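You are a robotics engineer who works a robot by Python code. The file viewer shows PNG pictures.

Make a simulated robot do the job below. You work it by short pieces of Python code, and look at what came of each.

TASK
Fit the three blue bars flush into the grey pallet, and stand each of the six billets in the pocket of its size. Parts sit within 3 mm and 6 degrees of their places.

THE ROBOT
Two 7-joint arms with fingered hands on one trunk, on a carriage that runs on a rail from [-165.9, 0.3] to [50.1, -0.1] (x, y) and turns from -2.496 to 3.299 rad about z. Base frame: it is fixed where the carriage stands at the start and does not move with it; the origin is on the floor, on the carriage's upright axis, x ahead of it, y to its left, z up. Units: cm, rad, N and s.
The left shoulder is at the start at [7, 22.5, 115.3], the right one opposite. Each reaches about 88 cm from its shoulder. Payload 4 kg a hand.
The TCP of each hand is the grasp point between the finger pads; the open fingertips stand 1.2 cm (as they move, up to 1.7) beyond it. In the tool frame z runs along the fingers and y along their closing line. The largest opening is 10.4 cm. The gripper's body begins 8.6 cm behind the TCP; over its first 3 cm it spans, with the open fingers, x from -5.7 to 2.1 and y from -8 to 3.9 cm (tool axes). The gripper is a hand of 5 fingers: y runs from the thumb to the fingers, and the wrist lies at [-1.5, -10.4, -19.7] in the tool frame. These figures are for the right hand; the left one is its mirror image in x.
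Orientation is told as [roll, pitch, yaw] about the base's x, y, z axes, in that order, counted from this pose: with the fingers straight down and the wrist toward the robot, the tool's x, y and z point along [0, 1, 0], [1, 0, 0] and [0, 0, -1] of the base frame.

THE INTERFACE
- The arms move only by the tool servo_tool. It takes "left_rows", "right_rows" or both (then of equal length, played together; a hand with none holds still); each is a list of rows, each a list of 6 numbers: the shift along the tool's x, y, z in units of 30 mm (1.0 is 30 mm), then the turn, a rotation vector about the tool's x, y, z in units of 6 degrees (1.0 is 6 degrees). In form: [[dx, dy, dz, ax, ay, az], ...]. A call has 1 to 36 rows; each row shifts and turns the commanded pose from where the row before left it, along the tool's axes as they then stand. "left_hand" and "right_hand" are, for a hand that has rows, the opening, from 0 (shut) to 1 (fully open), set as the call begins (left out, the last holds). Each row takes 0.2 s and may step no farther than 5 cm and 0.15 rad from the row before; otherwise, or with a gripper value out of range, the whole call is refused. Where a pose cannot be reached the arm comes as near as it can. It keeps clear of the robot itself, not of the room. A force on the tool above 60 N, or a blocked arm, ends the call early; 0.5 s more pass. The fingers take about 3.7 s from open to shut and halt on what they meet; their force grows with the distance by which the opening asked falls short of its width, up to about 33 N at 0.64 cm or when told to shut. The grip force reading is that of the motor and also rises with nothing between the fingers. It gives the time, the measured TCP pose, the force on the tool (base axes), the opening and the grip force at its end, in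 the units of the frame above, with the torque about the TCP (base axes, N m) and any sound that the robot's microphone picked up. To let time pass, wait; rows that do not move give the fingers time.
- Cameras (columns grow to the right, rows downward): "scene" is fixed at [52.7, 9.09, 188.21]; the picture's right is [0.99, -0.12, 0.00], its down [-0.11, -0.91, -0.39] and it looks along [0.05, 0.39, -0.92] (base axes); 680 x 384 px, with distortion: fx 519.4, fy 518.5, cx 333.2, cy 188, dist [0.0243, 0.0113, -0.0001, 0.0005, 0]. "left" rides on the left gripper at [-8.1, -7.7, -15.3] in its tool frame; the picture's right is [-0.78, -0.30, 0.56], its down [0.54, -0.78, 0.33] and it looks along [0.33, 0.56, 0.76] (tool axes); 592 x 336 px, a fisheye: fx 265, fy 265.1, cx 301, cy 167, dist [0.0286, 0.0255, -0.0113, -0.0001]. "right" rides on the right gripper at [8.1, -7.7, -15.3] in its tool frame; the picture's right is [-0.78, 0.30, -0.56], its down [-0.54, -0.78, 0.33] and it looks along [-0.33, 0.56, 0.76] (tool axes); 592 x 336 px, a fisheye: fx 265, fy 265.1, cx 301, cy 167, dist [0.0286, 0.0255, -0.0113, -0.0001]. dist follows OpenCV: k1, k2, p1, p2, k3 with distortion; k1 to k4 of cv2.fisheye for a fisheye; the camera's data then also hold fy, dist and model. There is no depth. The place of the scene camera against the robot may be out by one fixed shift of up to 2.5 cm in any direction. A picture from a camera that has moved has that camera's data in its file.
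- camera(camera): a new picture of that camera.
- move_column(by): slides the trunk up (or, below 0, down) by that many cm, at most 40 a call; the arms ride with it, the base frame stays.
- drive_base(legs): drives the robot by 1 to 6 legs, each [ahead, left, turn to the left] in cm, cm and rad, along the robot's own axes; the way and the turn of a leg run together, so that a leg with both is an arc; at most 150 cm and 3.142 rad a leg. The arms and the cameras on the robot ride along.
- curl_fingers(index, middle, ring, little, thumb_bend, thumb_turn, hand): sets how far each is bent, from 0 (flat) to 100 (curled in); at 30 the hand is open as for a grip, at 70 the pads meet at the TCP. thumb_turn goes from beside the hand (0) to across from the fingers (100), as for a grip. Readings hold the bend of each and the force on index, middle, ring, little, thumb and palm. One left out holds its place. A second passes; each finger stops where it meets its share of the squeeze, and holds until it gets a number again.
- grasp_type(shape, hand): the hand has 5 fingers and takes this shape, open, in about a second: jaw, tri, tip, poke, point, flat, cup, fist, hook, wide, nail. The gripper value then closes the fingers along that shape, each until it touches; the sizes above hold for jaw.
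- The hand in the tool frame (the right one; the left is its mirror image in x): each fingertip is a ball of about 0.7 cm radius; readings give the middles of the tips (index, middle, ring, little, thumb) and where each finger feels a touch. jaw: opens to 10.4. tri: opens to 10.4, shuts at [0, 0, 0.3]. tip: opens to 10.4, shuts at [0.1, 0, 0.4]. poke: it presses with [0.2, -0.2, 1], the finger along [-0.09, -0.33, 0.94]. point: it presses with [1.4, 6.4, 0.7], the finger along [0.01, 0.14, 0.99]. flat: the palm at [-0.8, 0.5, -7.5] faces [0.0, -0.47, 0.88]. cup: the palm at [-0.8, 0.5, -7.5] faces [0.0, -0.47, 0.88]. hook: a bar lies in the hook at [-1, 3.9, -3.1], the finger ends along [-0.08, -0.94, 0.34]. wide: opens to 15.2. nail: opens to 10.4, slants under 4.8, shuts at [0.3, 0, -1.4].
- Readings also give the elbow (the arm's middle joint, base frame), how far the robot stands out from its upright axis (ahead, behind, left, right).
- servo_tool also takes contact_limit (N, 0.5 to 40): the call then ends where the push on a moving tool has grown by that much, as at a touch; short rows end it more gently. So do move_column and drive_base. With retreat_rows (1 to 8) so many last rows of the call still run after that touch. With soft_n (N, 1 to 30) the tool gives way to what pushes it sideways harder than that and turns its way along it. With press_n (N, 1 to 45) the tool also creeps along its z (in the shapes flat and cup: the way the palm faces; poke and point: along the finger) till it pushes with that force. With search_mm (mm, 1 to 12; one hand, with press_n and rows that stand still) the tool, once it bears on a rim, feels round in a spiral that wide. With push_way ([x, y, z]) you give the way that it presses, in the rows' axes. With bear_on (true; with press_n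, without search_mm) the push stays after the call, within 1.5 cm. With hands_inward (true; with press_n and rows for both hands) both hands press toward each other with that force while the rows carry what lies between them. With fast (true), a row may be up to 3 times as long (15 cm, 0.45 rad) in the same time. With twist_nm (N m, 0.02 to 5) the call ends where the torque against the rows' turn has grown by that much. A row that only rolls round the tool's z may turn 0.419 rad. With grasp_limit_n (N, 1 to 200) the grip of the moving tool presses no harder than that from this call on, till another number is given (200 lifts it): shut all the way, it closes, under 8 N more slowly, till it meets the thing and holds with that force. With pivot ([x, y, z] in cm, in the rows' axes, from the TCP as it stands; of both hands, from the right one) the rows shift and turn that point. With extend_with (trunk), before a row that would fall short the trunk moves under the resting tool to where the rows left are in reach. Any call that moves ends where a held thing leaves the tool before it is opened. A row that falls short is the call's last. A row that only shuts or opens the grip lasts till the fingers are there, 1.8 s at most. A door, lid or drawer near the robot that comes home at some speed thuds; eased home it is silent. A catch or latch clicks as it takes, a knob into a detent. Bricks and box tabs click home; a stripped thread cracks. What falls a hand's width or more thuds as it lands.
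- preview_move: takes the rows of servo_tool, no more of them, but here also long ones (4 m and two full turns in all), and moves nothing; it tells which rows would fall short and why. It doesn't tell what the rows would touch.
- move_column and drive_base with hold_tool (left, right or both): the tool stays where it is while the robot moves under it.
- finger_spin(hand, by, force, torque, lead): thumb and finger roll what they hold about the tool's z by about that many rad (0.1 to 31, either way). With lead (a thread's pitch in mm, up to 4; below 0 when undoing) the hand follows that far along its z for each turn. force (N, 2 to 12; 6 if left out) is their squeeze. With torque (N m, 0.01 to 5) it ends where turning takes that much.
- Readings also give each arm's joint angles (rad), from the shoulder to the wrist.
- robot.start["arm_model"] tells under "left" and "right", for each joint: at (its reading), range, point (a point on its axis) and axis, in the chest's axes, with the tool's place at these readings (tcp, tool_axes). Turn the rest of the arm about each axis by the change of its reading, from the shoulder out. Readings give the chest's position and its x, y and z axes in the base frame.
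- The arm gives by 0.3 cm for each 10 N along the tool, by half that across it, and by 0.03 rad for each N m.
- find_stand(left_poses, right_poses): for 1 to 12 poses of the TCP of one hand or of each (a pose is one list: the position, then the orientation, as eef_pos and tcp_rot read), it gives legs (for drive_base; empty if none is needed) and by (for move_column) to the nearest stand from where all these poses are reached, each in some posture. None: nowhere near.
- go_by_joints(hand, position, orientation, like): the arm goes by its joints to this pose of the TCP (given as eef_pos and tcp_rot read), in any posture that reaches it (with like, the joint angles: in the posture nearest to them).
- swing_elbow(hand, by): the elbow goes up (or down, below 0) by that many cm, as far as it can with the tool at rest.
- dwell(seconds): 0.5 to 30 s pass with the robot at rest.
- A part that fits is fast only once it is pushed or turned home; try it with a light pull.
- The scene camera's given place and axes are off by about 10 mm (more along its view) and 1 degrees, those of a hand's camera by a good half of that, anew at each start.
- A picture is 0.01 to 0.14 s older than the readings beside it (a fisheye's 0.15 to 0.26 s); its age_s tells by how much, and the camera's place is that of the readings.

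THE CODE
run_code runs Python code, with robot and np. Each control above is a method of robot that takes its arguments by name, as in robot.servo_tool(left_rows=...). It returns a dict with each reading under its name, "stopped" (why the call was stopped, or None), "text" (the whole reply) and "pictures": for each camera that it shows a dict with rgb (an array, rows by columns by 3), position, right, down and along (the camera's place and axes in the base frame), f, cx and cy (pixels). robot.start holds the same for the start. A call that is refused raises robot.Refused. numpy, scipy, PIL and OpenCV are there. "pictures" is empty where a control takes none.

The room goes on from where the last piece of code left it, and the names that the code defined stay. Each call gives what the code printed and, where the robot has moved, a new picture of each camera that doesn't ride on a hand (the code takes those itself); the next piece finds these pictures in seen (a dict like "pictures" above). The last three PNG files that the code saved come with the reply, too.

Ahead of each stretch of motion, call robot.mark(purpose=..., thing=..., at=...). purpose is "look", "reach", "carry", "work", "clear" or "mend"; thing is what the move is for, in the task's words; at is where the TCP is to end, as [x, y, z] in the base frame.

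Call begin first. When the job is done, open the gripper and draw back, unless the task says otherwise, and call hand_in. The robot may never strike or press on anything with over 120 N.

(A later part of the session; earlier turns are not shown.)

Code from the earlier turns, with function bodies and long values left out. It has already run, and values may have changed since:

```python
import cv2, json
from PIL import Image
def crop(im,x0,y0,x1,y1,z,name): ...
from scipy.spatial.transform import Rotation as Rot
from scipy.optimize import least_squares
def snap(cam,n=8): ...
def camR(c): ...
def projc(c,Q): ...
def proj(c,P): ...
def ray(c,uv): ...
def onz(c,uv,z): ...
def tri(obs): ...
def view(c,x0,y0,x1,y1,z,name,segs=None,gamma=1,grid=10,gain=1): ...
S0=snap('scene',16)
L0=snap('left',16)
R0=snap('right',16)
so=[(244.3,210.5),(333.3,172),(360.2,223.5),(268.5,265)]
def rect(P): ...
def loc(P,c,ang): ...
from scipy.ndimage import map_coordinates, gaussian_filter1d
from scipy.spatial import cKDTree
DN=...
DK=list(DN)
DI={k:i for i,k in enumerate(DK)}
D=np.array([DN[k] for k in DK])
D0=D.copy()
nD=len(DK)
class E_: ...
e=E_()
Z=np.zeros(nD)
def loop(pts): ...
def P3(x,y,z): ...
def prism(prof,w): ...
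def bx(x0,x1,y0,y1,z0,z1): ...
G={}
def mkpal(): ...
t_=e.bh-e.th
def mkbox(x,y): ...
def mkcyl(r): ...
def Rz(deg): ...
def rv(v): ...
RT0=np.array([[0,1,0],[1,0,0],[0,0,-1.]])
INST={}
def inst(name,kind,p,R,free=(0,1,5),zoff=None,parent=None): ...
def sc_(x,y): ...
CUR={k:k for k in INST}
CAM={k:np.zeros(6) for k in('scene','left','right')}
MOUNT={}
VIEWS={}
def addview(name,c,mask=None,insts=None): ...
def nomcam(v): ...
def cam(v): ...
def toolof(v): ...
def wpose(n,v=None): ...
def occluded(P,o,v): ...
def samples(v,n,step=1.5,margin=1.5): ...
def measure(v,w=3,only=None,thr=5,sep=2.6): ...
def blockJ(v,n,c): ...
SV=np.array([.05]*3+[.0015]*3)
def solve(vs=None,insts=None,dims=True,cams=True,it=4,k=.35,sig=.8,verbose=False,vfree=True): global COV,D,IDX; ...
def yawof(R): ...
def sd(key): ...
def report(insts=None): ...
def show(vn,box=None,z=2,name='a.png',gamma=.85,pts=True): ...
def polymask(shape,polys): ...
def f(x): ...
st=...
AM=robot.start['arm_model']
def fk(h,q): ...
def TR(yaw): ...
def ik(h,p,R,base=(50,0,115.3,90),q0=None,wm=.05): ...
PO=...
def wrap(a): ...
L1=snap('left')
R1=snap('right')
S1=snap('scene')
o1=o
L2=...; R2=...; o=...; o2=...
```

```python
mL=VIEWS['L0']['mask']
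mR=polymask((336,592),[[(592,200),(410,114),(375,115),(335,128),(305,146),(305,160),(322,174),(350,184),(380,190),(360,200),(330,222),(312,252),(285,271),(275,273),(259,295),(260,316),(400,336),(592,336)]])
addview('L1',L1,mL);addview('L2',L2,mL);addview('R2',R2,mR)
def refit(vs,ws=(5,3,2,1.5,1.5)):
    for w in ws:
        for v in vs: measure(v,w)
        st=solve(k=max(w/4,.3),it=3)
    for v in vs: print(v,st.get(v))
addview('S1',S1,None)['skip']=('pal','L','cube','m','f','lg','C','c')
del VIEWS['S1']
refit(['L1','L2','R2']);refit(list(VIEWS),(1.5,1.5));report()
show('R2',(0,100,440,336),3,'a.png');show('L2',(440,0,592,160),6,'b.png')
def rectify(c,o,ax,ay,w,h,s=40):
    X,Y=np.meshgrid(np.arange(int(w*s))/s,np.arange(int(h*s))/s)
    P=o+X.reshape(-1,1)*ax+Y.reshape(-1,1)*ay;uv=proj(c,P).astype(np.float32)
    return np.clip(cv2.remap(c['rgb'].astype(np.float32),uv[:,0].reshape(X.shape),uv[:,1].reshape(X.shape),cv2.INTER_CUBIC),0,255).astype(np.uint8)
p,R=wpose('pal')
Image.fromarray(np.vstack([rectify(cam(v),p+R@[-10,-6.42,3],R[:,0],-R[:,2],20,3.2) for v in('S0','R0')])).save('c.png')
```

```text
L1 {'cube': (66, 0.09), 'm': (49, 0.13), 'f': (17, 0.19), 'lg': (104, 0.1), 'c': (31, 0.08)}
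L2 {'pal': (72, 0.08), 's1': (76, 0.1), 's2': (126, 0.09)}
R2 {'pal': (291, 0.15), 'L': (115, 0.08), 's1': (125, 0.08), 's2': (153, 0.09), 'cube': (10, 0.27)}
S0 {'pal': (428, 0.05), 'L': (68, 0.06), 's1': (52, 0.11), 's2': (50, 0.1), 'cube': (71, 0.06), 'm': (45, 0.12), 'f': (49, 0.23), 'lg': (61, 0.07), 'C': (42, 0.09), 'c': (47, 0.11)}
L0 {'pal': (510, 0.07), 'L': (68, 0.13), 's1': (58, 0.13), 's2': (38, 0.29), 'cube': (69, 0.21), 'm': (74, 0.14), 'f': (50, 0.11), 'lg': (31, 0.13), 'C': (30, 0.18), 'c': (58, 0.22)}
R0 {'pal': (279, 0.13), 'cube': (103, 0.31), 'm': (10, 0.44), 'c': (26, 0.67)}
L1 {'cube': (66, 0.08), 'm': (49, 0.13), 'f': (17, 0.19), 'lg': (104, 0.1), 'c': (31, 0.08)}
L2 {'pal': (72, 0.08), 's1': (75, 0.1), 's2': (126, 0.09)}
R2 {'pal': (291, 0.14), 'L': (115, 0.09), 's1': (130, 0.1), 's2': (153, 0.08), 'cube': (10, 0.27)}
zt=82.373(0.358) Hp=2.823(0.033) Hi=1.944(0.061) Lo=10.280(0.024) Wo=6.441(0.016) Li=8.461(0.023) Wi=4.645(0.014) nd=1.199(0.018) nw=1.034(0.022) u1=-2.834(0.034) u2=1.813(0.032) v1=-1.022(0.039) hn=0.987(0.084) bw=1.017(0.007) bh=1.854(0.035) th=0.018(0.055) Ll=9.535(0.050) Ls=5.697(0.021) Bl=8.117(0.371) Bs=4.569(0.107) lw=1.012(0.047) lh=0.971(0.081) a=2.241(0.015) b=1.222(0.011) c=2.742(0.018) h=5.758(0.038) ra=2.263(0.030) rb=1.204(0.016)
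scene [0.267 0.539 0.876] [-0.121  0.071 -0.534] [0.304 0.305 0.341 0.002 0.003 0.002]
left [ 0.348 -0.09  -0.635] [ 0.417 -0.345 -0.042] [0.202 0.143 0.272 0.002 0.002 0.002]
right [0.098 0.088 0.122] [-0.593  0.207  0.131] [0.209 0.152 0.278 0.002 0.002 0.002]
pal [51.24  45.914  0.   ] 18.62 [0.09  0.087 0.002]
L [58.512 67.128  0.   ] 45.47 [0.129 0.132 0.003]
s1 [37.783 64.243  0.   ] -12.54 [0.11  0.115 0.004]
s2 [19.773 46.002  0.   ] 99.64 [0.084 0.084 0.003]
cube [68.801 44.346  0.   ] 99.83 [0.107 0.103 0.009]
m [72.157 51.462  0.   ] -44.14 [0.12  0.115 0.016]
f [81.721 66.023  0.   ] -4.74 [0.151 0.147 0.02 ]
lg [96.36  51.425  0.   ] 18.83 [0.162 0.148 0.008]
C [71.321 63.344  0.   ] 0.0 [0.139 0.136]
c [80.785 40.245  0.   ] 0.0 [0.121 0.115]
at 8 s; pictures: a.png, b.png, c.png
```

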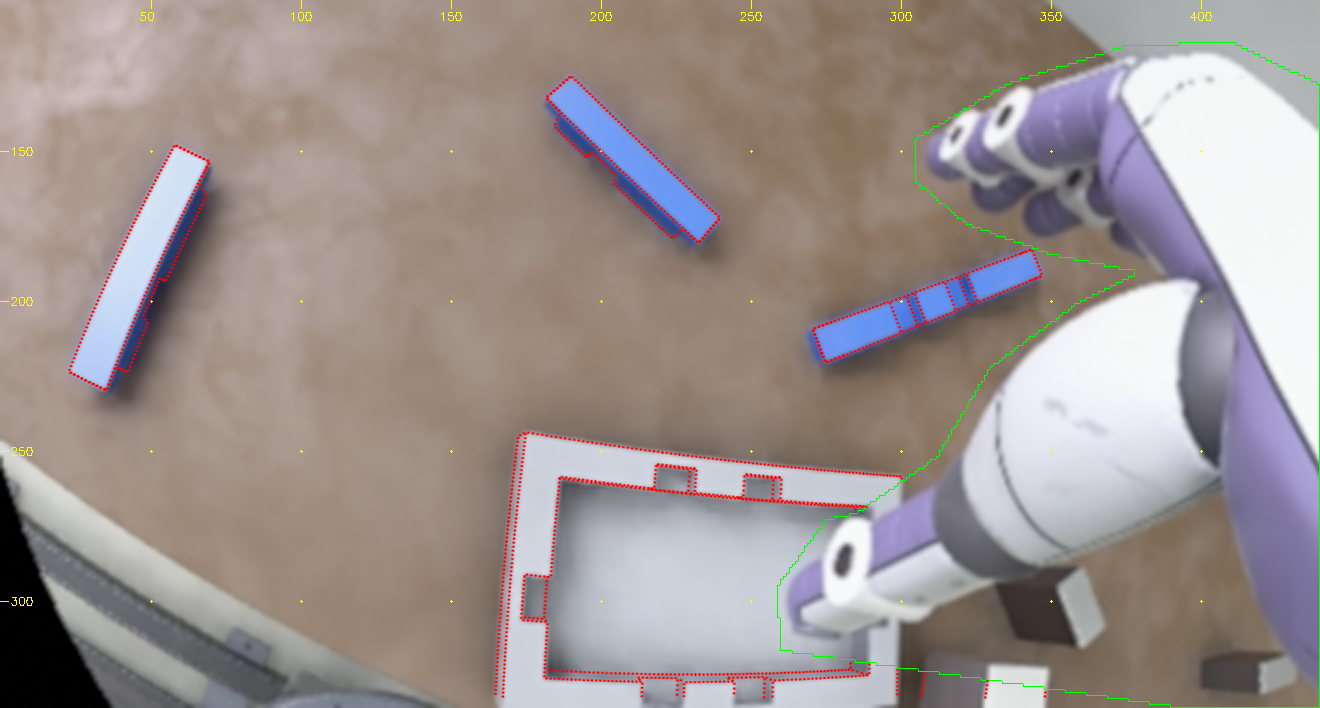

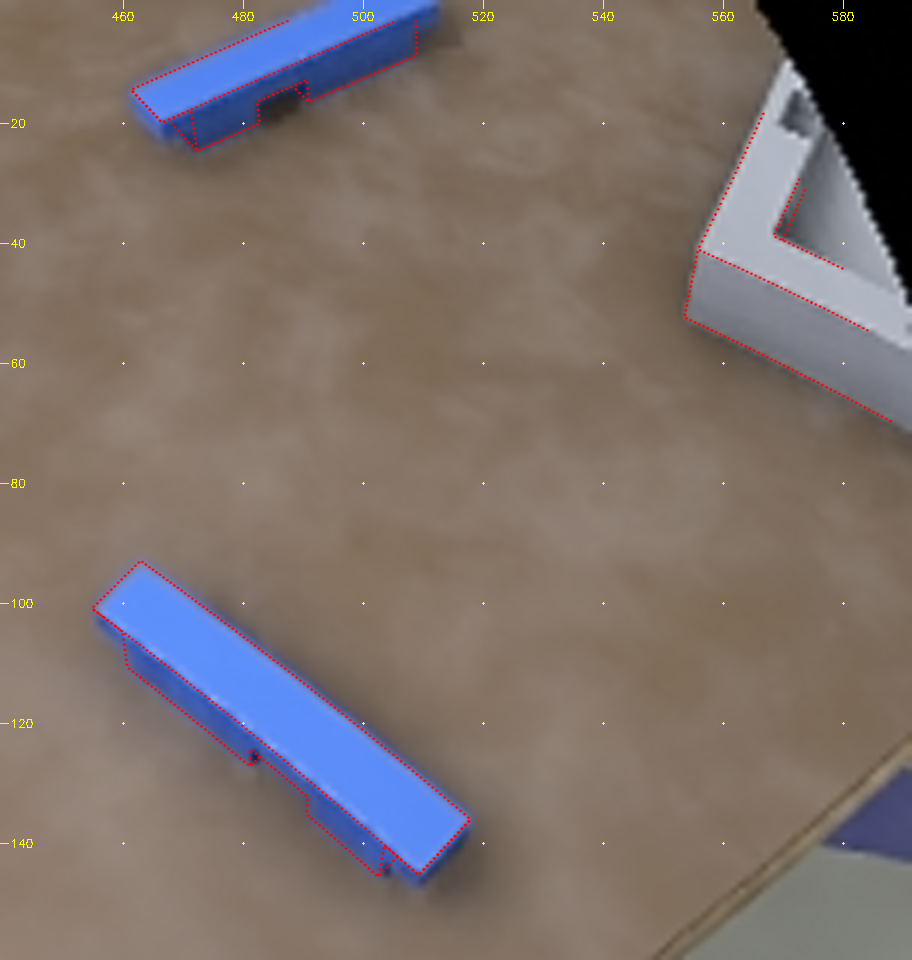

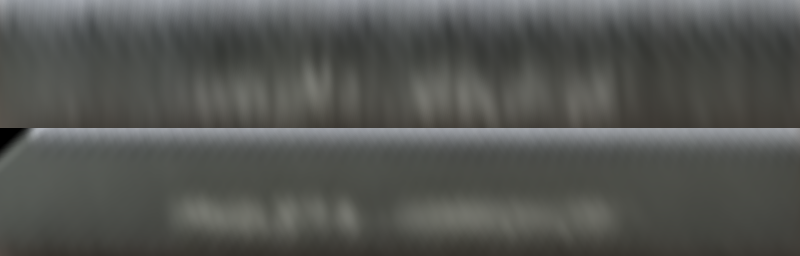

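```python
import inspect
SD=np.ones(nD)*.15;SD[0]=3
for k,val,s in(('th',.97,.03),('hn',.98,.05),('lh',.97,.05),('bh',1.92,.1),('Bl',8.38,.05),('Bs',4.57,.05),('Ll',9.55,.15)): D[DI[k]]=val;SD[DI[k]]=s
D0=D.copy()
def solve(vs=None,insts=None,dims=True,cams=True,it=4,k=.35,sig=.8,verbose=False,vfree=True):
    global D,COV,IDX
    vs=list(VIEWS) if vs is None else vs
    idx={};N=0
    def add(key,n):
        nonlocal N; idx[key]=np.arange(N,N+n);N+=n
    if dims: add('D',nD)
    if cams:
        for c in CAM: add(('c',c),6)
    for vn in vs:
        if VIEWS[vn]['c']['name']!='scene' and vfree: add(('v',vn),6)
        for n in VIEWS[vn]['obs']:
            if ('i',n) not in idx and (insts is None or n in insts): add(('i',n),len(INST[n]['free']))
    for _ in range(it):
        H=np.zeros((N,N));b=np.zeros(N);st={}
        def prior(ix,x,s): H[ix,ix]+=1/s**2;b[ix]+=x/s**2
        for key,ix in idx.items():
            if key=='D': prior(ix,D-D0,SD)
            elif key[0]=='c': prior(ix,CAM[key[1]],np.array([1.5,1.5,2.5,.015,.015,.015]) if key[1]=='scene' else np.array([.4,.4,.6,.008,.008,.008]))
            elif key[0]=='v': prior(ix,VIEWS[key[1]]['d'],SV*VIEWS[key[1]].get('loose',1))
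            else:
                I=INST[key[1]];fr=list(I['free'])
                if 'prior' in I:
                    p0,R0_,s0=I['prior'];prior(ix,np.r_[I['p']-p0,Rot.from_matrix(I['R']@R0_.T).as_rotvec()][fr],np.array(s0)[fr])
                else: prior(ix,0,np.array([3,3,3,.3,.3,.3])[fr])
        if cams:
            for h,(z0,s0) in CAMZ.items():
                ix=idx['c',h][:3];j=MOUNT[h][1][2]/s0;H[np.ix_(ix,ix)]+=np.outer(j,j);b[ix]+=j*(j@CAM[h][:3]-z0/s0)
        for vn in vs:
            v=VIEWS[vn];c=cam(v)
            for n in v['obs']:
                r,Jd,Jc,Jo=blockJ(v,n,c);Js=[];ix=[]
                if dims: Js.append(Jd);ix.append(idx['D'])
                if cams: Js.append(Jc);ix.append(idx['c',c['name']])
                if ('v',vn) in idx and INST[n]['parent']!=c['name']: Js.append(Jc);ix.append(idx['v',vn])
                if ('i',n) in idx: Js.append(Jo[:,list(INST[n]['free'])]);ix.append(idx['i',n])
                st.setdefault(vn,{})[n]=(len(r),round(float(np.median(np.abs(r))),2))
                if not Js: continue
                J=np.hstack(Js);ix=np.concatenate(ix);w=v.get('wt',1)*v['obs'][n]['w']**2/(1+(r/k)**2)/sig**2
                H[np.ix_(ix,ix)]+=J.T@(J*w[:,None]);b[ix]+=J.T@(w*r)
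        x=-np.linalg.solve(H,b)
        for key,ix in idx.items():
            if key=='D': D=D+x[ix]
            elif key[0]=='c': CAM[key[1]]+=x[ix]
            elif key[0]=='v': VIEWS[key[1]]['d']+=x[ix]
            else:
                I=INST[key[1]];d=np.zeros(6);d[list(I['free'])]=x[ix];I['p']=I['p']+d[:3];I['R']=rv(d[3:])@I['R']
    COV=np.linalg.inv(H);IDX=idx
    return st
CAMZ={}
VIEWS['R0']['wt']=.2
refit(list(VIEWS),(1.5,1.5));report()
robot.mark(purpose='reach',thing='long blue bar',at=[58,66.6,84.2])
o=robot.grasp_type(shape='tri',hand='right')
def pr(o,h='right'):
    print('t',o['time_s'],'stop',o['stopped'],'| pos',o[h+'_eef_pos'],'rot',np.degrees(o[h+'_tcp_rot']).round(2),'F',o[h+'_contact_force'],'T',o[h+'_ft_torque'],'open',o[h+'_opening'],'gf',o[h+'_grasp_force'],'ff',o[h+'_finger forces'])
    ex={k:v for k,v in o.items() if k not in robot.start}
    if ex: print('   ',ex)
pr(o);print(o['right_fingertips'],o['right_bend'])
def toolcam(h,c):
    c=dict(c);p,R=MOUNT[h];m=CAM[h];c['position']=p+R@m[:3];c['right'],c['down'],c['along']=(R@rv(m[3:])).T;return c
def tipview(h,c,tips,box,z):
    tc=toolcam(h,c);a=view(c,*box,z,None,grid=20)
    for t in tips:
        t=np.array(t);d=t-tc['position'];d/=np.linalg.norm(d);u=np.cross(d,[0,0,1]);u/=np.linalg.norm(u);w=np.cross(d,u)
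        an=np.linspace(0,2*np.pi,30)[:,None]
        for q in (proj(tc,t+.7*(u*np.cos(an)+w*np.sin(an)))-box[:2]+.5)*z-.5: cv2.circle(a,(int(q[0]*16),int(q[1]*16)),14,(255,0,0),-1,cv2.LINE_AA,4)
    return a
R3=snap('right')
Image.fromarray(np.hstack([tipview('right',R3,o['right_fingertips'],(250,120,400,336),5),tipview('left',L2,o['left_fingertips'],(215,120,355,336),5)])).save('a.png')
for h in('left','right'): print(h,MOUNT[h][1]@CAM[h][:3])
```

```text
S0 {'pal': (395, 0.05), 'L': (53, 0.05), 's1': (40, 0.08), 's2': (38, 0.09), 'cube': (71, 0.07), 'm': (46, 0.12), 'f': (49, 0.2), 'lg': (61, 0.08), 'C': (41, 0.08), 'c': (47, 0.12)}
L0 {'pal': (509, 0.06), 'L': (64, 0.15), 's1': (53, 0.12), 's2': (23, 0.11), 'cube': (68, 0.23), 'm': (74, 0.16), 'f': (50, 0.09), 'lg': (31, 0.1), 'C': (30, 0.16), 'c': (58, 0.22)}
R0 {'pal': (278, 0.22), 'cube': (103, 0.39), 'm': (11, 0.76), 'c': (25, 0.79)}
L1 {'cube': (66, 0.08), 'm': (49, 0.12), 'f': (17, 0.18), 'lg': (104, 0.1), 'c': (31, 0.09)}
L2 {'pal': (72, 0.08), 's1': (68, 0.09), 's2': (104, 0.09)}
R2 {'pal': (291, 0.14), 'L': (110, 0.09), 's1': (109, 0.08), 's2': (130, 0.08), 'cube': (10, 0.24)}
zt=82.297(0.359) Hp=2.853(0.036) Hi=1.956(0.059) Lo=10.277(0.024) Wo=6.442(0.016) Li=8.463(0.023) Wi=4.647(0.014) nd=1.202(0.019) nw=1.039(0.023) u1=-2.828(0.034) u2=1.820(0.032) v1=-1.021(0.042) hn=0.979(0.044) bw=1.019(0.007) bh=1.860(0.033) th=0.965(0.030) Ll=9.520(0.054) Ls=5.694(0.025) Bl=8.380(0.050) Bs=4.569(0.050) lw=1.007(0.042) lh=0.971(0.043) a=2.227(0.016) b=1.222(0.011) c=2.731(0.020) h=5.787(0.039) ra=2.261(0.030) rb=1.204(0.016)
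scene [0.406 0.435 0.938] [-0.179 -0.002 -0.527] [0.32  0.318 0.342 0.003 0.003 0.002]
left [ 0.31  -0.059 -0.593] [ 0.396 -0.272 -0.063] [0.203 0.148 0.276 0.002 0.002 0.002]
right [0.125 0.055 0.183] [-0.726  0.127  0.169] [0.214 0.163 0.281 0.003 0.003 0.002]
pal [51.245 45.927  0.   ] 18.63 [0.096 0.088 0.002]
L [58.514 67.137  0.   ] 45.47 [0.134 0.132 0.003]
s1 [37.802 64.26   0.   ] -12.48 [0.118 0.115 0.005]
s2 [19.758 46.02   0.   ] 99.64 [0.09  0.087 0.004]
cube [68.796 44.363  0.   ] 99.8 [0.111 0.104 0.01 ]
m [72.146 51.485  0.   ] -44.3 [0.123 0.115 0.016]
f [81.698 66.025  0.   ] -4.94 [0.154 0.146 0.02 ]
lg [96.341 51.438  0.   ] 18.83 [0.162 0.148 0.008]
C [71.31  63.346  0.   ] 0.0 [0.142 0.135]
c [80.772 40.264  0.   ] 0.0 [0.123 0.116]
t 8.5 stop None | pos [44.04, 51.76, 107.92] rot [ 0.11  0.   89.5 ] F [-1.1, 1.0, 0.2] T [0.01, 0.03, 0.01] open 10.25 gf 0.2 ff [0.0, 0.0, 0.0, 0.0, 0.1, 0.0]
[[0.71, 5.87, 0.31], [-0.88, 5.83, 0.39], [-2.52, -0.81, -5.01], [-3.58, -0.87, -5.52], [-0.02, -5.8, 0.18]] [31.0, 30.0, 92.0, 92.0, 30.0, 97.0]
left [-0.471 -0.375 -0.297]
right [-0.188  0.096  0.088]
at 8 s; pictures: scene, a.png
```

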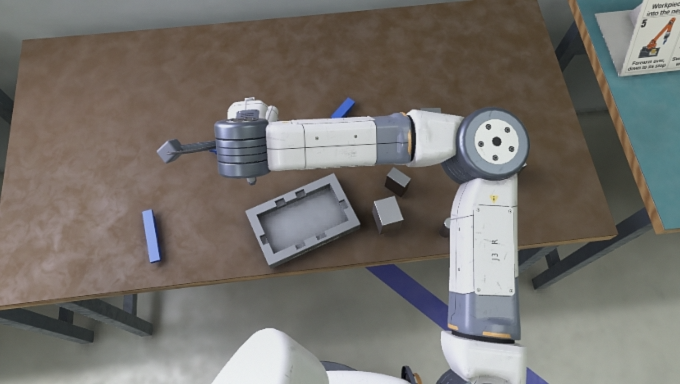

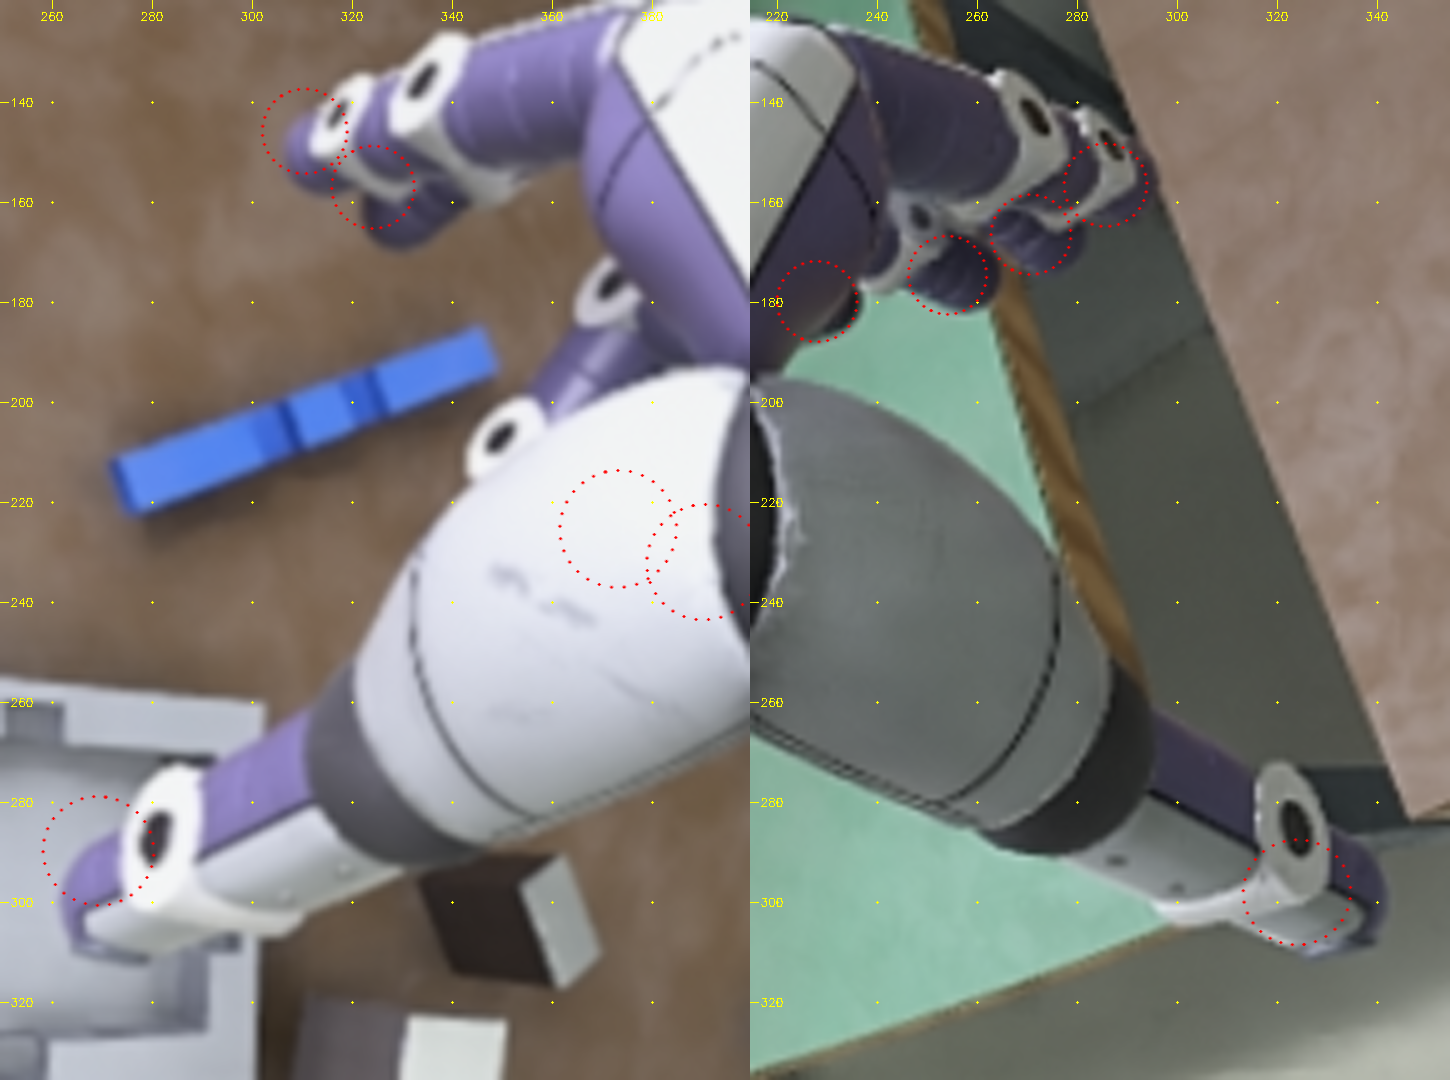

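```python
o3=o
def tool(o,h): return np.array(o[h+'_eef_pos']),Rot.from_euler('xyz',o[h+'_tcp_rot']).as_matrix()@RT0
for h,c,oo in(('left',L0,robot.start),('left',L1,o1),('left',L2,o2),('right',R0,robot.start),('right',R1,o1),('right',R2,o2),('right',R3,o3)):
    p,R=tool(oo,h);print(h,R.T@(c['position']-p),np.degrees(Rot.from_matrix(R.T@camR(c).T@MOUNT[h][1].T).as_rotvec()),c['position'],c['along'])
    Rc=np.array(oo['chest axes']).T
    a,B,_,_=fk(h,oo[h+'_joint angles']);print('   fk',Rc@a+oo['chest position']-p,np.degrees(Rot.from_matrix(Rc@B@R.T).as_rotvec()))
for i in range(3):
    x=robot.camera(camera='right');print(x['pictures']['right']['position'],x['text'][:200])
mR3=mR|polymask((336,592),[[(362,166),(385,166),(385,215),(338,218),(340,198)]])
addview('R3',R3,mR3)['loose']=10
for w in(5,3,2,1.5): measure('R3',w);st=solve(['R3'],insts=[],dims=False,cams=False,k=w/4)
print(st,VIEWS['R3']['d'][:3],np.degrees(VIEWS['R3']['d'][3:]),sd(('v','R3')))
for v in VIEWS: print(v,VIEWS[v]['d'][:3],np.degrees(VIEWS[v]['d'][3:]))
Image.fromarray(np.clip(128+2*(R3['rgb']-R2['rgb']),0,255).astype(np.uint8)).resize((1184,672)).save('a.png')
```

```text
left [ -8.19   -7.535 -15.302] [0. 0. 0.] [ 29.71  44.23 122.76] [ 0.555  0.335 -0.761]
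   fk [ 0.     0.122 -0.007] [-0.024 -0.166 -0.005]
left [ -8.225  -7.729 -15.232] [-0.082  0.033  0.044] [ 78.4   44.14 122.7 ] [ 0.557  0.334 -0.76 ]
   fk [-0.053 -0.038  0.118] [-0.024 -0.189  0.018]
left [ -8.352  -7.508 -15.193] [ 0.082 -0.109  0.032] [  4.72  29.61 122.58] [-0.33  0.56 -0.76]
   fk [0.114 0.188 0.105] [-0.058 -0.091  0.04 ]
right [  8.03   -7.766 -15.432] [0. 0. 0.] [ 44.08  13.22 123.29] [ 0.556 -0.334 -0.761]
   fk [-0.005 -0.037 -0.026] [0.007 0.055 0.024]
right [  8.044  -7.812 -15.402] [-0.123  0.062  0.023] [ 92.79  12.94 123.31] [ 0.557 -0.334 -0.76 ]
   fk [0.026 0.02  0.065] [0.007 0.032 0.047]
right [  8.131  -7.852 -15.34 ] [-0.022 -0.023  0.103] [ 35.79  43.99 123.22] [ 0.34   0.553 -0.761]
   fk [ 0.036 -0.046  0.147] [0.066 0.047 0.041]
right [  8.152  -7.842 -15.404] [ 0.034 -0.026  0.191] [ 35.85  43.99 123.34] [ 0.339  0.552 -0.762]
   fk [ 0.075 -0.037  0.014] [-0.055 -0.05  -0.017]
[ 35.85  43.99 123.34] taken
[ 35.85  43.99 123.34] taken
[ 35.85  43.99 123.34] taken
{'R3': {'pal': (282, 0.14), 'L': (100, 0.1), 's1': (109, 0.07), 's2': (130, 0.07), 'cube': (10, 0.15)}} [-0.388 -0.164 -0.07 ] [ 0.232 -0.181 -0.462] [0.068 0.093 0.042 0.002 0.002 0.001]
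S0 [0. 0. 0.] [0. 0. 0.]
L0 [ 0.02  -0.006 -0.001] [0.004 0.016 0.003]
R0 [-0.007 -0.    -0.009] [ 0.035 -0.031 -0.028]
L1 [-0.006  0.002  0.005] [-0.049 -0.023 -0.055]
L2 [-0.009  0.003 -0.008] [ 0.059 -0.003  0.049]
R2 [0.009 0.001 0.01 ] [-0.061  0.036  0.034]
R3 [-0.388 -0.164 -0.07 ] [ 0.232 -0.181 -0.462]
at 8 s; pictures: a.png
```

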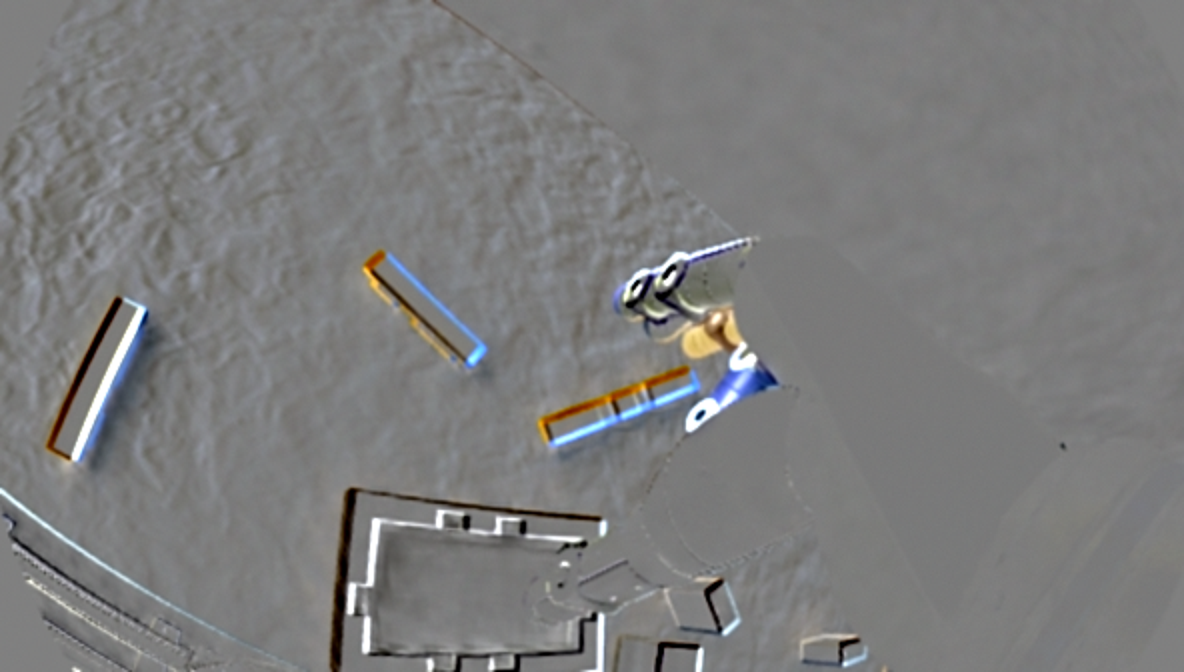

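```python
def orth(R):
    U,_,Vt=np.linalg.svd(R);return U@Vt
MOUNT['left']=(np.array([-8.1,-7.7,-15.3]),MOUNT['left'][1]);MOUNT['right']=(np.array([8.1,-7.72,-15.33]),MOUNT['right'][1])
for v in('L1','L2','R2'): VIEWS[v]['loose']=15
VIEWS['R3']['loose']=1
L3=snap('left');addview('L3',L3,mL)
VIEWS['L3']['loose']=10
for w in(5,3,2,1.5): measure('L3',w);st=solve(['L3'],insts=[],dims=False,cams=False,k=w/4)
VIEWS['L3']['loose']=1
SV=np.array([.06]*3+[.0012]*3)
solve(k=2,it=4)
refit(list(VIEWS),(1.5,1.5));report()
for v in VIEWS: print(v,VIEWS[v]['d'][:3],np.degrees(VIEWS[v]['d'][3:]))
Image.fromarray(np.hstack([tipview('right',R3,o['right_fingertips'],(250,120,400,336),5),tipview('left',L3,o['left_fingertips'],(215,120,355,336),5)])).save('a.png')
for h in('left','right'): print(h,MOUNT[h][1]@CAM[h][:3])
```

```text
S0 {'pal': (392, 0.05), 'L': (54, 0.07), 's1': (39, 0.08), 's2': (38, 0.1), 'cube': (70, 0.08), 'm': (46, 0.11), 'f': (49, 0.21), 'lg': (61, 0.09), 'C': (40, 0.09), 'c': (47, 0.12)}
L0 {'pal': (509, 0.06), 'L': (64, 0.16), 's1': (53, 0.09), 's2': (23, 0.06), 'cube': (68, 0.2), 'm': (74, 0.17), 'f': (50, 0.12), 'lg': (31, 0.12), 'C': (30, 0.17), 'c': (58, 0.17)}
R0 {'pal': (279, 0.13), 'cube': (102, 0.27), 'm': (10, 0.07), 'c': (26, 0.39)}
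L1 {'cube': (66, 0.08), 'm': (49, 0.07), 'f': (17, 0.13), 'lg': (104, 0.07), 'c': (31, 0.15)}
L2 {'pal': (72, 0.05), 's1': (67, 0.07), 's2': (103, 0.07)}
R2 {'pal': (293, 0.13), 'L': (110, 0.08), 's1': (109, 0.06), 's2': (130, 0.07), 'cube': (11, 0.17)}
R3 {'pal': (282, 0.13), 'L': (100, 0.09), 's1': (108, 0.08), 's2': (129, 0.06), 'cube': (10, 0.26)}
L3 {'pal': (67, 0.06), 's1': (61, 0.08), 's2': (104, 0.06)}
zt=82.137(0.441) Hp=2.872(0.035) Hi=1.950(0.059) Lo=10.282(0.059) Wo=6.448(0.037) Li=8.462(0.049) Wi=4.654(0.028) nd=1.205(0.017) nw=1.038(0.022) u1=-2.823(0.033) u2=1.823(0.031) v1=-1.017(0.037) hn=0.978(0.044) bw=1.022(0.008) bh=1.867(0.029) th=0.965(0.029) Ll=9.512(0.069) Ls=5.718(0.036) Bl=8.380(0.050) Bs=4.570(0.049) lw=1.009(0.035) lh=0.975(0.040) a=2.235(0.021) b=1.222(0.013) c=2.736(0.025) h=5.786(0.047) ra=2.263(0.032) rb=1.206(0.017)
scene [0.848 0.176 1.093] [-0.212 -0.134 -0.471] [0.408 0.341 0.469 0.003 0.004 0.004]
left [ 0.098 -0.161 -0.312] [ 0.312 -0.241 -0.015] [0.215 0.165 0.29  0.003 0.002 0.004]
right [ 0.032 -0.165  0.426] [-0.467 -0.112 -0.111] [0.224 0.183 0.303 0.003 0.003 0.004]
pal [51.453 46.172  0.   ] 18.6 [0.191 0.18  0.005]
L [58.742 67.381  0.   ] 45.4 [0.284 0.292 0.005]
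s1 [38.023 64.56   0.   ] -12.65 [0.21  0.241 0.006]
s2 [19.898 46.32   0.   ] 99.47 [0.121 0.139 0.005]
cube [69.023 44.592  0.   ] 99.8 [0.274 0.239 0.01 ]
m [72.372 51.719  0.   ] -44.43 [0.304 0.272 0.016]
f [81.921 66.258  0.   ] -4.86 [0.385 0.356 0.021]
lg [96.551 51.671  0.   ] 18.9 [0.435 0.368 0.009]
C [71.544 63.594  0.   ] 0.0 [0.33  0.314]
c [81.015 40.49   0.   ] 0.0 [0.333 0.28 ]
S0 [0. 0. 0.] [0. 0. 0.]
L0 [ 0.01   0.032 -0.023] [0.004 0.023 0.036]
R0 [ 0.023 -0.03   0.018] [0.015 0.032 0.034]
L1 [-0.103  0.045  0.147] [-0.108  0.184 -0.196]
L2 [-0.038 -0.318 -0.064] [0.223 0.153 0.393]
R2 [0.373 0.077 0.088] [-0.461  0.166  0.388]
R3 [-0.024  0.026 -0.014] [-0.024 -0.035 -0.038]
L3 [-0.007 -0.034  0.02 ] [ 0.003 -0.03  -0.038]
left [-0.267 -0.078 -0.236]
right [-0.078  0.374  0.252]
at 8 s; pictures: a.png
```

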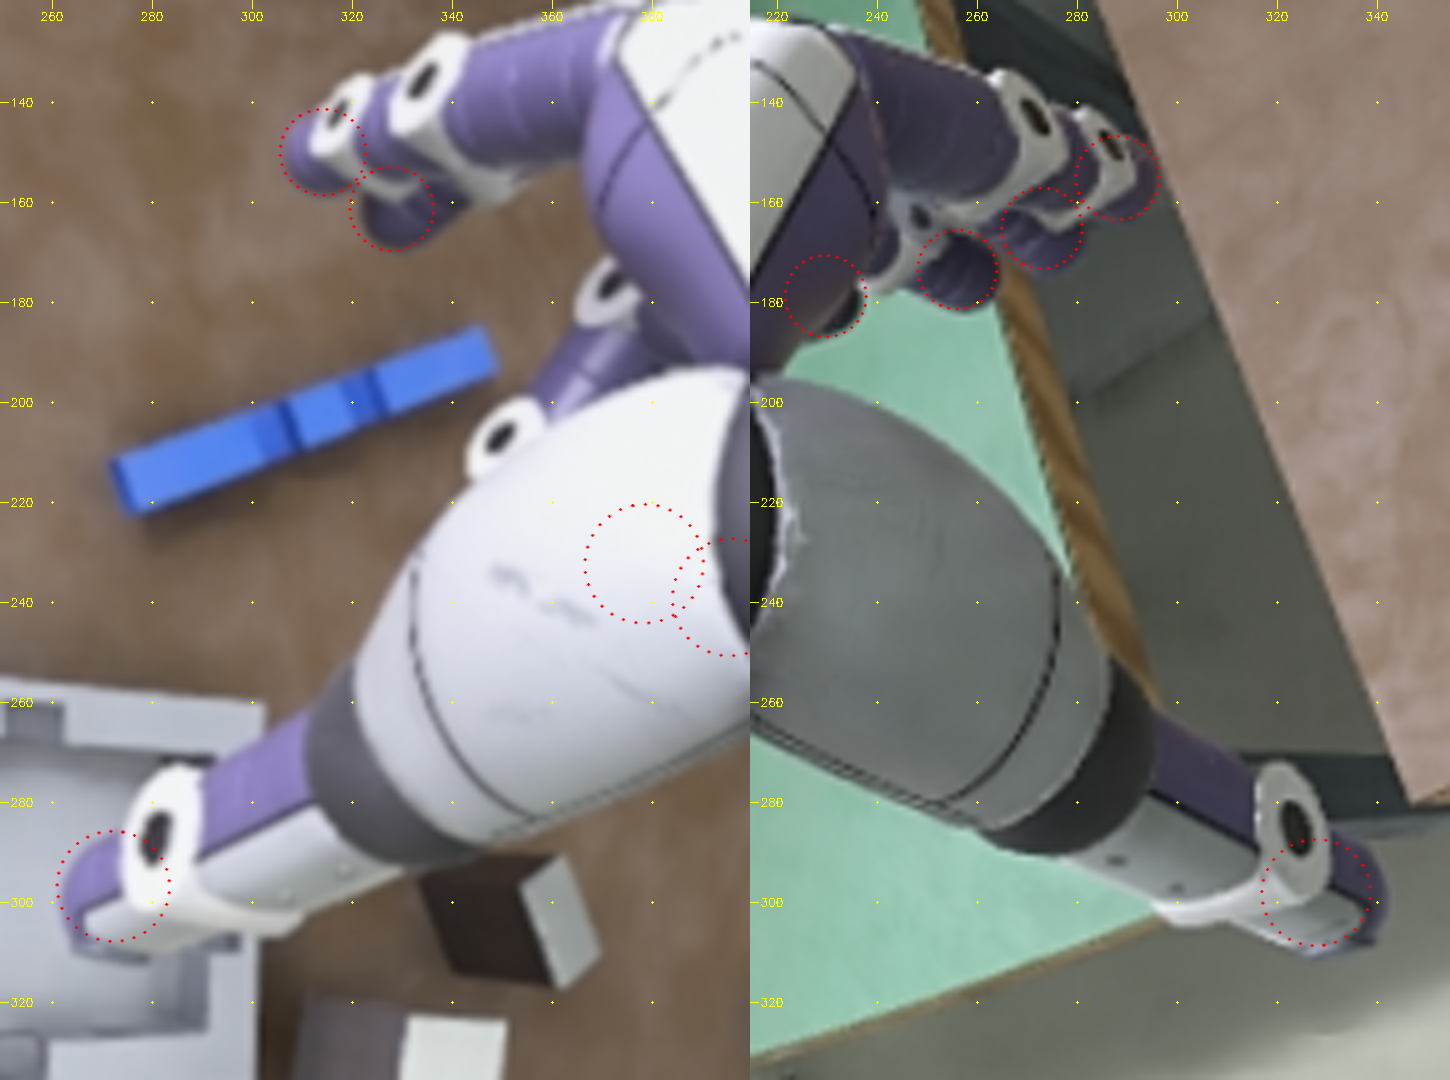

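```python
import time
CAMLIN={}
def settips(h,c,tips,uv,s=1.):
    m0=CAM[h].copy()
    def f(m):
        CAM[h]=m;return (proj(toolcam(h,c),tips)-uv).ravel()/s
    r0=f(m0.copy());J=np.stack([(f(m0+d*1e-5)-r0)/1e-5 for d in np.eye(6)],1);CAM[h]=m0
    CAMLIN[h]=(J,J@m0-r0)
settips('right',R3,np.array(o3['right_fingertips'])[[0,1,4]],np.array([(315.0,149.7),(330.3,161.3),(272.7,298.7)]))
settips('left',L3,np.array(o3['left_fingertips'])[[0,1,2,4]],np.array([(286.7,154.3),(273,165.2),(255.8,174),(331.2,299)]))
def solve(vs=None,insts=None,dims=True,cams=True,it=4,k=.35,sig=.8,verbose=False,vfree=True):
    global D,COV,IDX
    vs=list(VIEWS) if vs is None else vs
    idx={};N=0
    def add(key,n):
        nonlocal N; idx[key]=np.arange(N,N+n);N+=n
    if dims: add('D',nD)
    if cams:
        for c in CAM: add(('c',c),6)
    for vn in vs:
        if VIEWS[vn]['c']['name']!='scene' and vfree: add(('v',vn),6)
        for n in VIEWS[vn]['obs']:
            if ('i',n) not in idx and (insts is None or n in insts): add(('i',n),len(INST[n]['free']))
    for _ in range(it):
        H=np.zeros((N,N));b=np.zeros(N);st={}
        def prior(ix,x,s): H[ix,ix]+=1/s**2;b[ix]+=x/s**2
        for key,ix in idx.items():
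            if key=='D': prior(ix,D-D0,SD)
            elif key[0]=='c': prior(ix,CAM[key[1]],np.array([1.5,1.5,2.5,.015,.015,.015]) if key[1]=='scene' else np.array([.4,.4,.6,.008,.008,.008]))
            elif key[0]=='v': prior(ix,VIEWS[key[1]]['d'],SV*VIEWS[key[1]].get('loose',1))
            else:
                I=INST[key[1]];fr=list(I['free'])
                if 'prior' in I:
                    p0,R0_,s0=I['prior'];prior(ix,np.r_[I['p']-p0,Rot.from_matrix(I['R']@R0_.T).as_rotvec()][fr],np.array(s0)[fr])
                else: prior(ix,0,np.array([3,3,3,.3,.3,.3])[fr])
        if cams:
            for h,(J,y) in CAMLIN.items():
                ix=idx['c',h];H[np.ix_(ix,ix)]+=J.T@J;b[ix]+=J.T@(J@CAM[h]-y)
        for vn in vs:
            v=VIEWS[vn];c=cam(v)
            for n in v['obs']:
                r,Jd,Jc,Jo=blockJ(v,n,c);Js=[];ix=[]
                if dims: Js.append(Jd);ix.append(idx['D'])
                if cams: Js.append(Jc);ix.append(idx['c',c['name']])
                if ('v',vn) in idx and INST[n]['parent']!=c['name']: Js.append(Jc);ix.append(idx['v',vn])
                if ('i',n) in idx: Js.append(Jo[:,list(INST[n]['free'])]);ix.append(idx['i',n])
                st.setdefault(vn,{})[n]=(len(r),round(float(np.median(np.abs(r))),2))
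                if not Js: continue
                J=np.hstack(Js);ix=np.concatenate(ix);w=v.get('wt',1)*v['obs'][n]['w']**2/(1+(r/k)**2)/sig**2
                H[np.ix_(ix,ix)]+=J.T@(J*w[:,None]);b[ix]+=J.T@(w*r)
        x=-np.linalg.solve(H,b)
        for key,ix in idx.items():
            if key=='D': D=D+x[ix]
            elif key[0]=='c': CAM[key[1]]+=x[ix]
            elif key[0]=='v': VIEWS[key[1]]['d']+=x[ix]
            else:
                I=INST[key[1]];d=np.zeros(6);d[list(I['free'])]=x[ix];I['p']=I['p']+d[:3];I['R']=rv(d[3:])@I['R']
    COV=np.linalg.inv(H);IDX=idx
    return st
solve();report()
LAST=o3
def dd(k): return D[DI[k]]
def torows(p,R,poses):
    rows=[]
    for q,S in poses:
        rows.append([float(x) for x in np.r_[R.T@(q-p)/3,np.degrees(Rot.from_matrix(R.T@S).as_rotvec())/6]]);p,R=q,S
    return rows
def plan(h,p1,R1=None,via=(),vmax=4.2,wmax=.135,nmin=3,rspan=(0,1),n=None,rad=6,start=None):
    p0,R0_=start or tool(LAST,h);R1=R0_ if R1 is None else R1
    W=[p0]+[np.array(v,float) for v in via]+[np.array(p1,float)];pts=[W[0]]
    for i in range(1,len(W)-1):
        a=W[i-1]-W[i];b=W[i+1]-W[i];la=np.linalg.norm(a);lb=np.linalg.norm(b)
        A=W[i]+a/la*min(rad,la*(.6 if i==1 else .5));B=W[i]+b/lb*min(rad,lb*(.6 if i==len(W)-2 else .5))
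        pts+=[(1-t)**2*A+2*t*(1-t)*W[i]+t*t*B for t in np.linspace(0,1,12)]
    pts=np.array(pts+[W[-1]]);s=np.r_[0,np.cumsum(np.linalg.norm(np.diff(pts,axis=0),axis=1)+1e-9)]
    u=np.linspace(0,1,400);P=np.stack([np.interp(u*s[-1],s,pts[:,i]) for i in range(3)],1)
    w=Rot.from_matrix(R1@R0_.T).as_rotvec();fr=np.clip((u-rspan[0])/(rspan[1]-rspan[0]),0,1)
    cost=np.r_[0,np.cumsum(np.maximum(np.linalg.norm(np.diff(P,axis=0),axis=1)/vmax,np.diff(fr)*np.linalg.norm(w)/wmax)+1e-12)]
    n=n or max(nmin,int(np.ceil(cost[-1]+2.6)))
    k=np.arange(n)+.5;sp=np.minimum(1,np.minimum(k,n-k)/2.5);cs=np.cumsum(sp)/sp.sum()*cost[-1]
    poses=[(np.array([np.interp(c,cost,P[:,i]) for i in range(3)]),rv(w*np.interp(c,cost,fr))@R0_) for c in cs]
    return torows(p0,R0_,poses)
ZR=[0.]*6
def run(h,rows,op=None,quiet=False,**kw):
    global LAST
    a={h+'_rows':rows}
    if op is not None: a[h+'_hand']=float(np.clip(op/10.4,0,1))
    o=robot.servo_tool(**a,**kw);LAST=o
    if not quiet: pr(o,h)
    return o
def prev(h,rows): return robot.preview_move(**{h+'_rows':rows})['text']
def mark(pu,th,at): robot.mark(purpose=pu,thing=th,at=[round(float(x),2) for x in at])
p,R=wpose('L');gp=p+R@[-.6,0,1.75];gy=yawof(R)+90
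rows=plan('right',gp+[0,0,5],TR(gy),via=[gp+[0,0,11]],rspan=(0,.9))
print(len(rows),prev('right',rows))
```

```text
zt=81.748(0.200) Hp=2.894(0.032) Hi=1.961(0.059) Lo=10.319(0.040) Wo=6.476(0.024) Li=8.494(0.036) Wi=4.674(0.019) nd=1.211(0.016) nw=1.043(0.022) u1=-2.832(0.032) u2=1.831(0.030) v1=-1.021(0.037) hn=0.979(0.044) bw=1.027(0.006) bh=1.871(0.029) th=0.965(0.029) Ll=9.540(0.061) Ls=5.745(0.025) Bl=8.380(0.050) Bs=4.571(0.049) lw=1.014(0.035) lh=0.975(0.040) a=2.242(0.019) b=1.226(0.012) c=2.745(0.022) h=5.806(0.041) ra=2.270(0.031) rb=1.210(0.017)
scene [1.097 0.191 1.057] [-0.223 -0.18  -0.361] [0.355 0.287 0.261 0.003 0.003 0.002]
left [ 0.017 -0.126 -0.068] [ 0.333 -0.134  0.097] [0.055 0.058 0.1   0.002 0.002 0.002]
right [-0.032 -0.191  0.679] [-0.561 -0.123 -0.07 ] [0.062 0.072 0.106 0.003 0.002 0.002]
pal [51.588 46.262  0.   ] 18.5 [0.111 0.082 0.002]
L [58.94  67.545  0.   ] 45.3 [0.167 0.15  0.003]
s1 [38.133 64.757  0.   ] -12.73 [0.098 0.134 0.004]
s2 [19.887 46.469  0.   ] 99.36 [0.05  0.088 0.003]
cube [69.224 44.642  0.   ] 99.7 [0.171 0.106 0.01 ]
m [72.595 51.787  0.   ] -44.56 [0.192 0.119 0.016]
f [82.199 66.358  0.   ] -4.94 [0.248 0.164 0.021]
lg [96.848 51.693  0.   ] 18.8 [0.295 0.158 0.008]
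C [71.78  63.711  0.   ] 0.0 [0.208 0.151]
c [81.246 40.504  0.   ] 0.0 [0.215 0.124]
10 every row is in reach
right fingertips at the last pose, as now bent (base frame): [[53.8, 70.6, 88.2], [55.0, 71.9, 88.1], [60.8, 68.3, 93.5], [61.7, 69.0, 94.1], [62.7, 63.0, 88.3]]
at 8 s; pictures: scene
```

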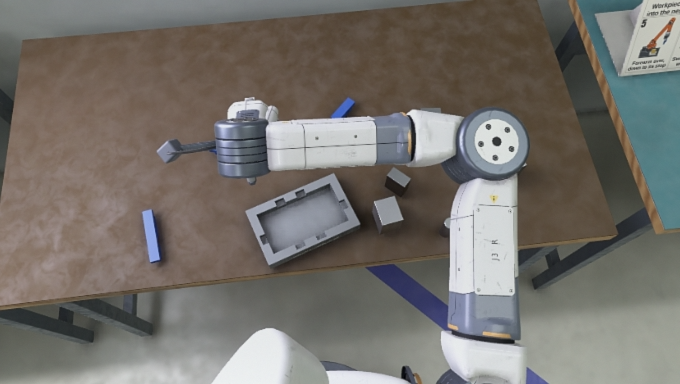

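```python
mark('reach','long blue bar',gp)
o=run('right',rows+[ZR],op=4.4)
print(o['right_fingertips'],o['right_joint angles'],o['chest position'],list(o['pictures']))
Ra=snap('right',4);time.sleep(.4);R4=snap('right');print(np.abs(Ra['rgb']-R4['rgb']).mean(),Ra['position'],R4['position'])
addview('R4',R4,None)
show('R4',None,2,'a.png')
Image.fromarray(np.clip(128+4*(Ra['rgb']-R4['rgb']),0,255).astype(np.uint8)).save('b.png')
Image.fromarray(tipview('right',R4,o['right_fingertips'],(230,120,400,300),5)).save('c.png')
```

```text
t 11.1 stop None | pos [58.61, 67.02, 88.42] rot [ -0.11   0.   135.39] F [0.0, -0.4, -0.6] T [0.0, -0.02, -0.04] open 4.25 gf 0.1 ff [0.0, 0.1, 0.0, 0.0, 0.0, 0.0]
    {"right joints allow a turn about the tool's z of": [2.443, -1.047]}
[[0.82, 2.92, 0.57], [-0.84, 2.91, 0.33], [-2.47, -0.67, -5.47], [-3.71, -0.75, -6.21], [-0.03, -3.0, 0.3]] [1.396, 0.548, -1.503, 1.316, 1.457, -0.864, -0.045] [48.8, -0.07, 115.34] []
1.638580335357679 [ 58.28  55.7  103.69] [ 58.28  55.7  103.69]
at 11 s; pictures: scene, a.png, b.png, c.png
```

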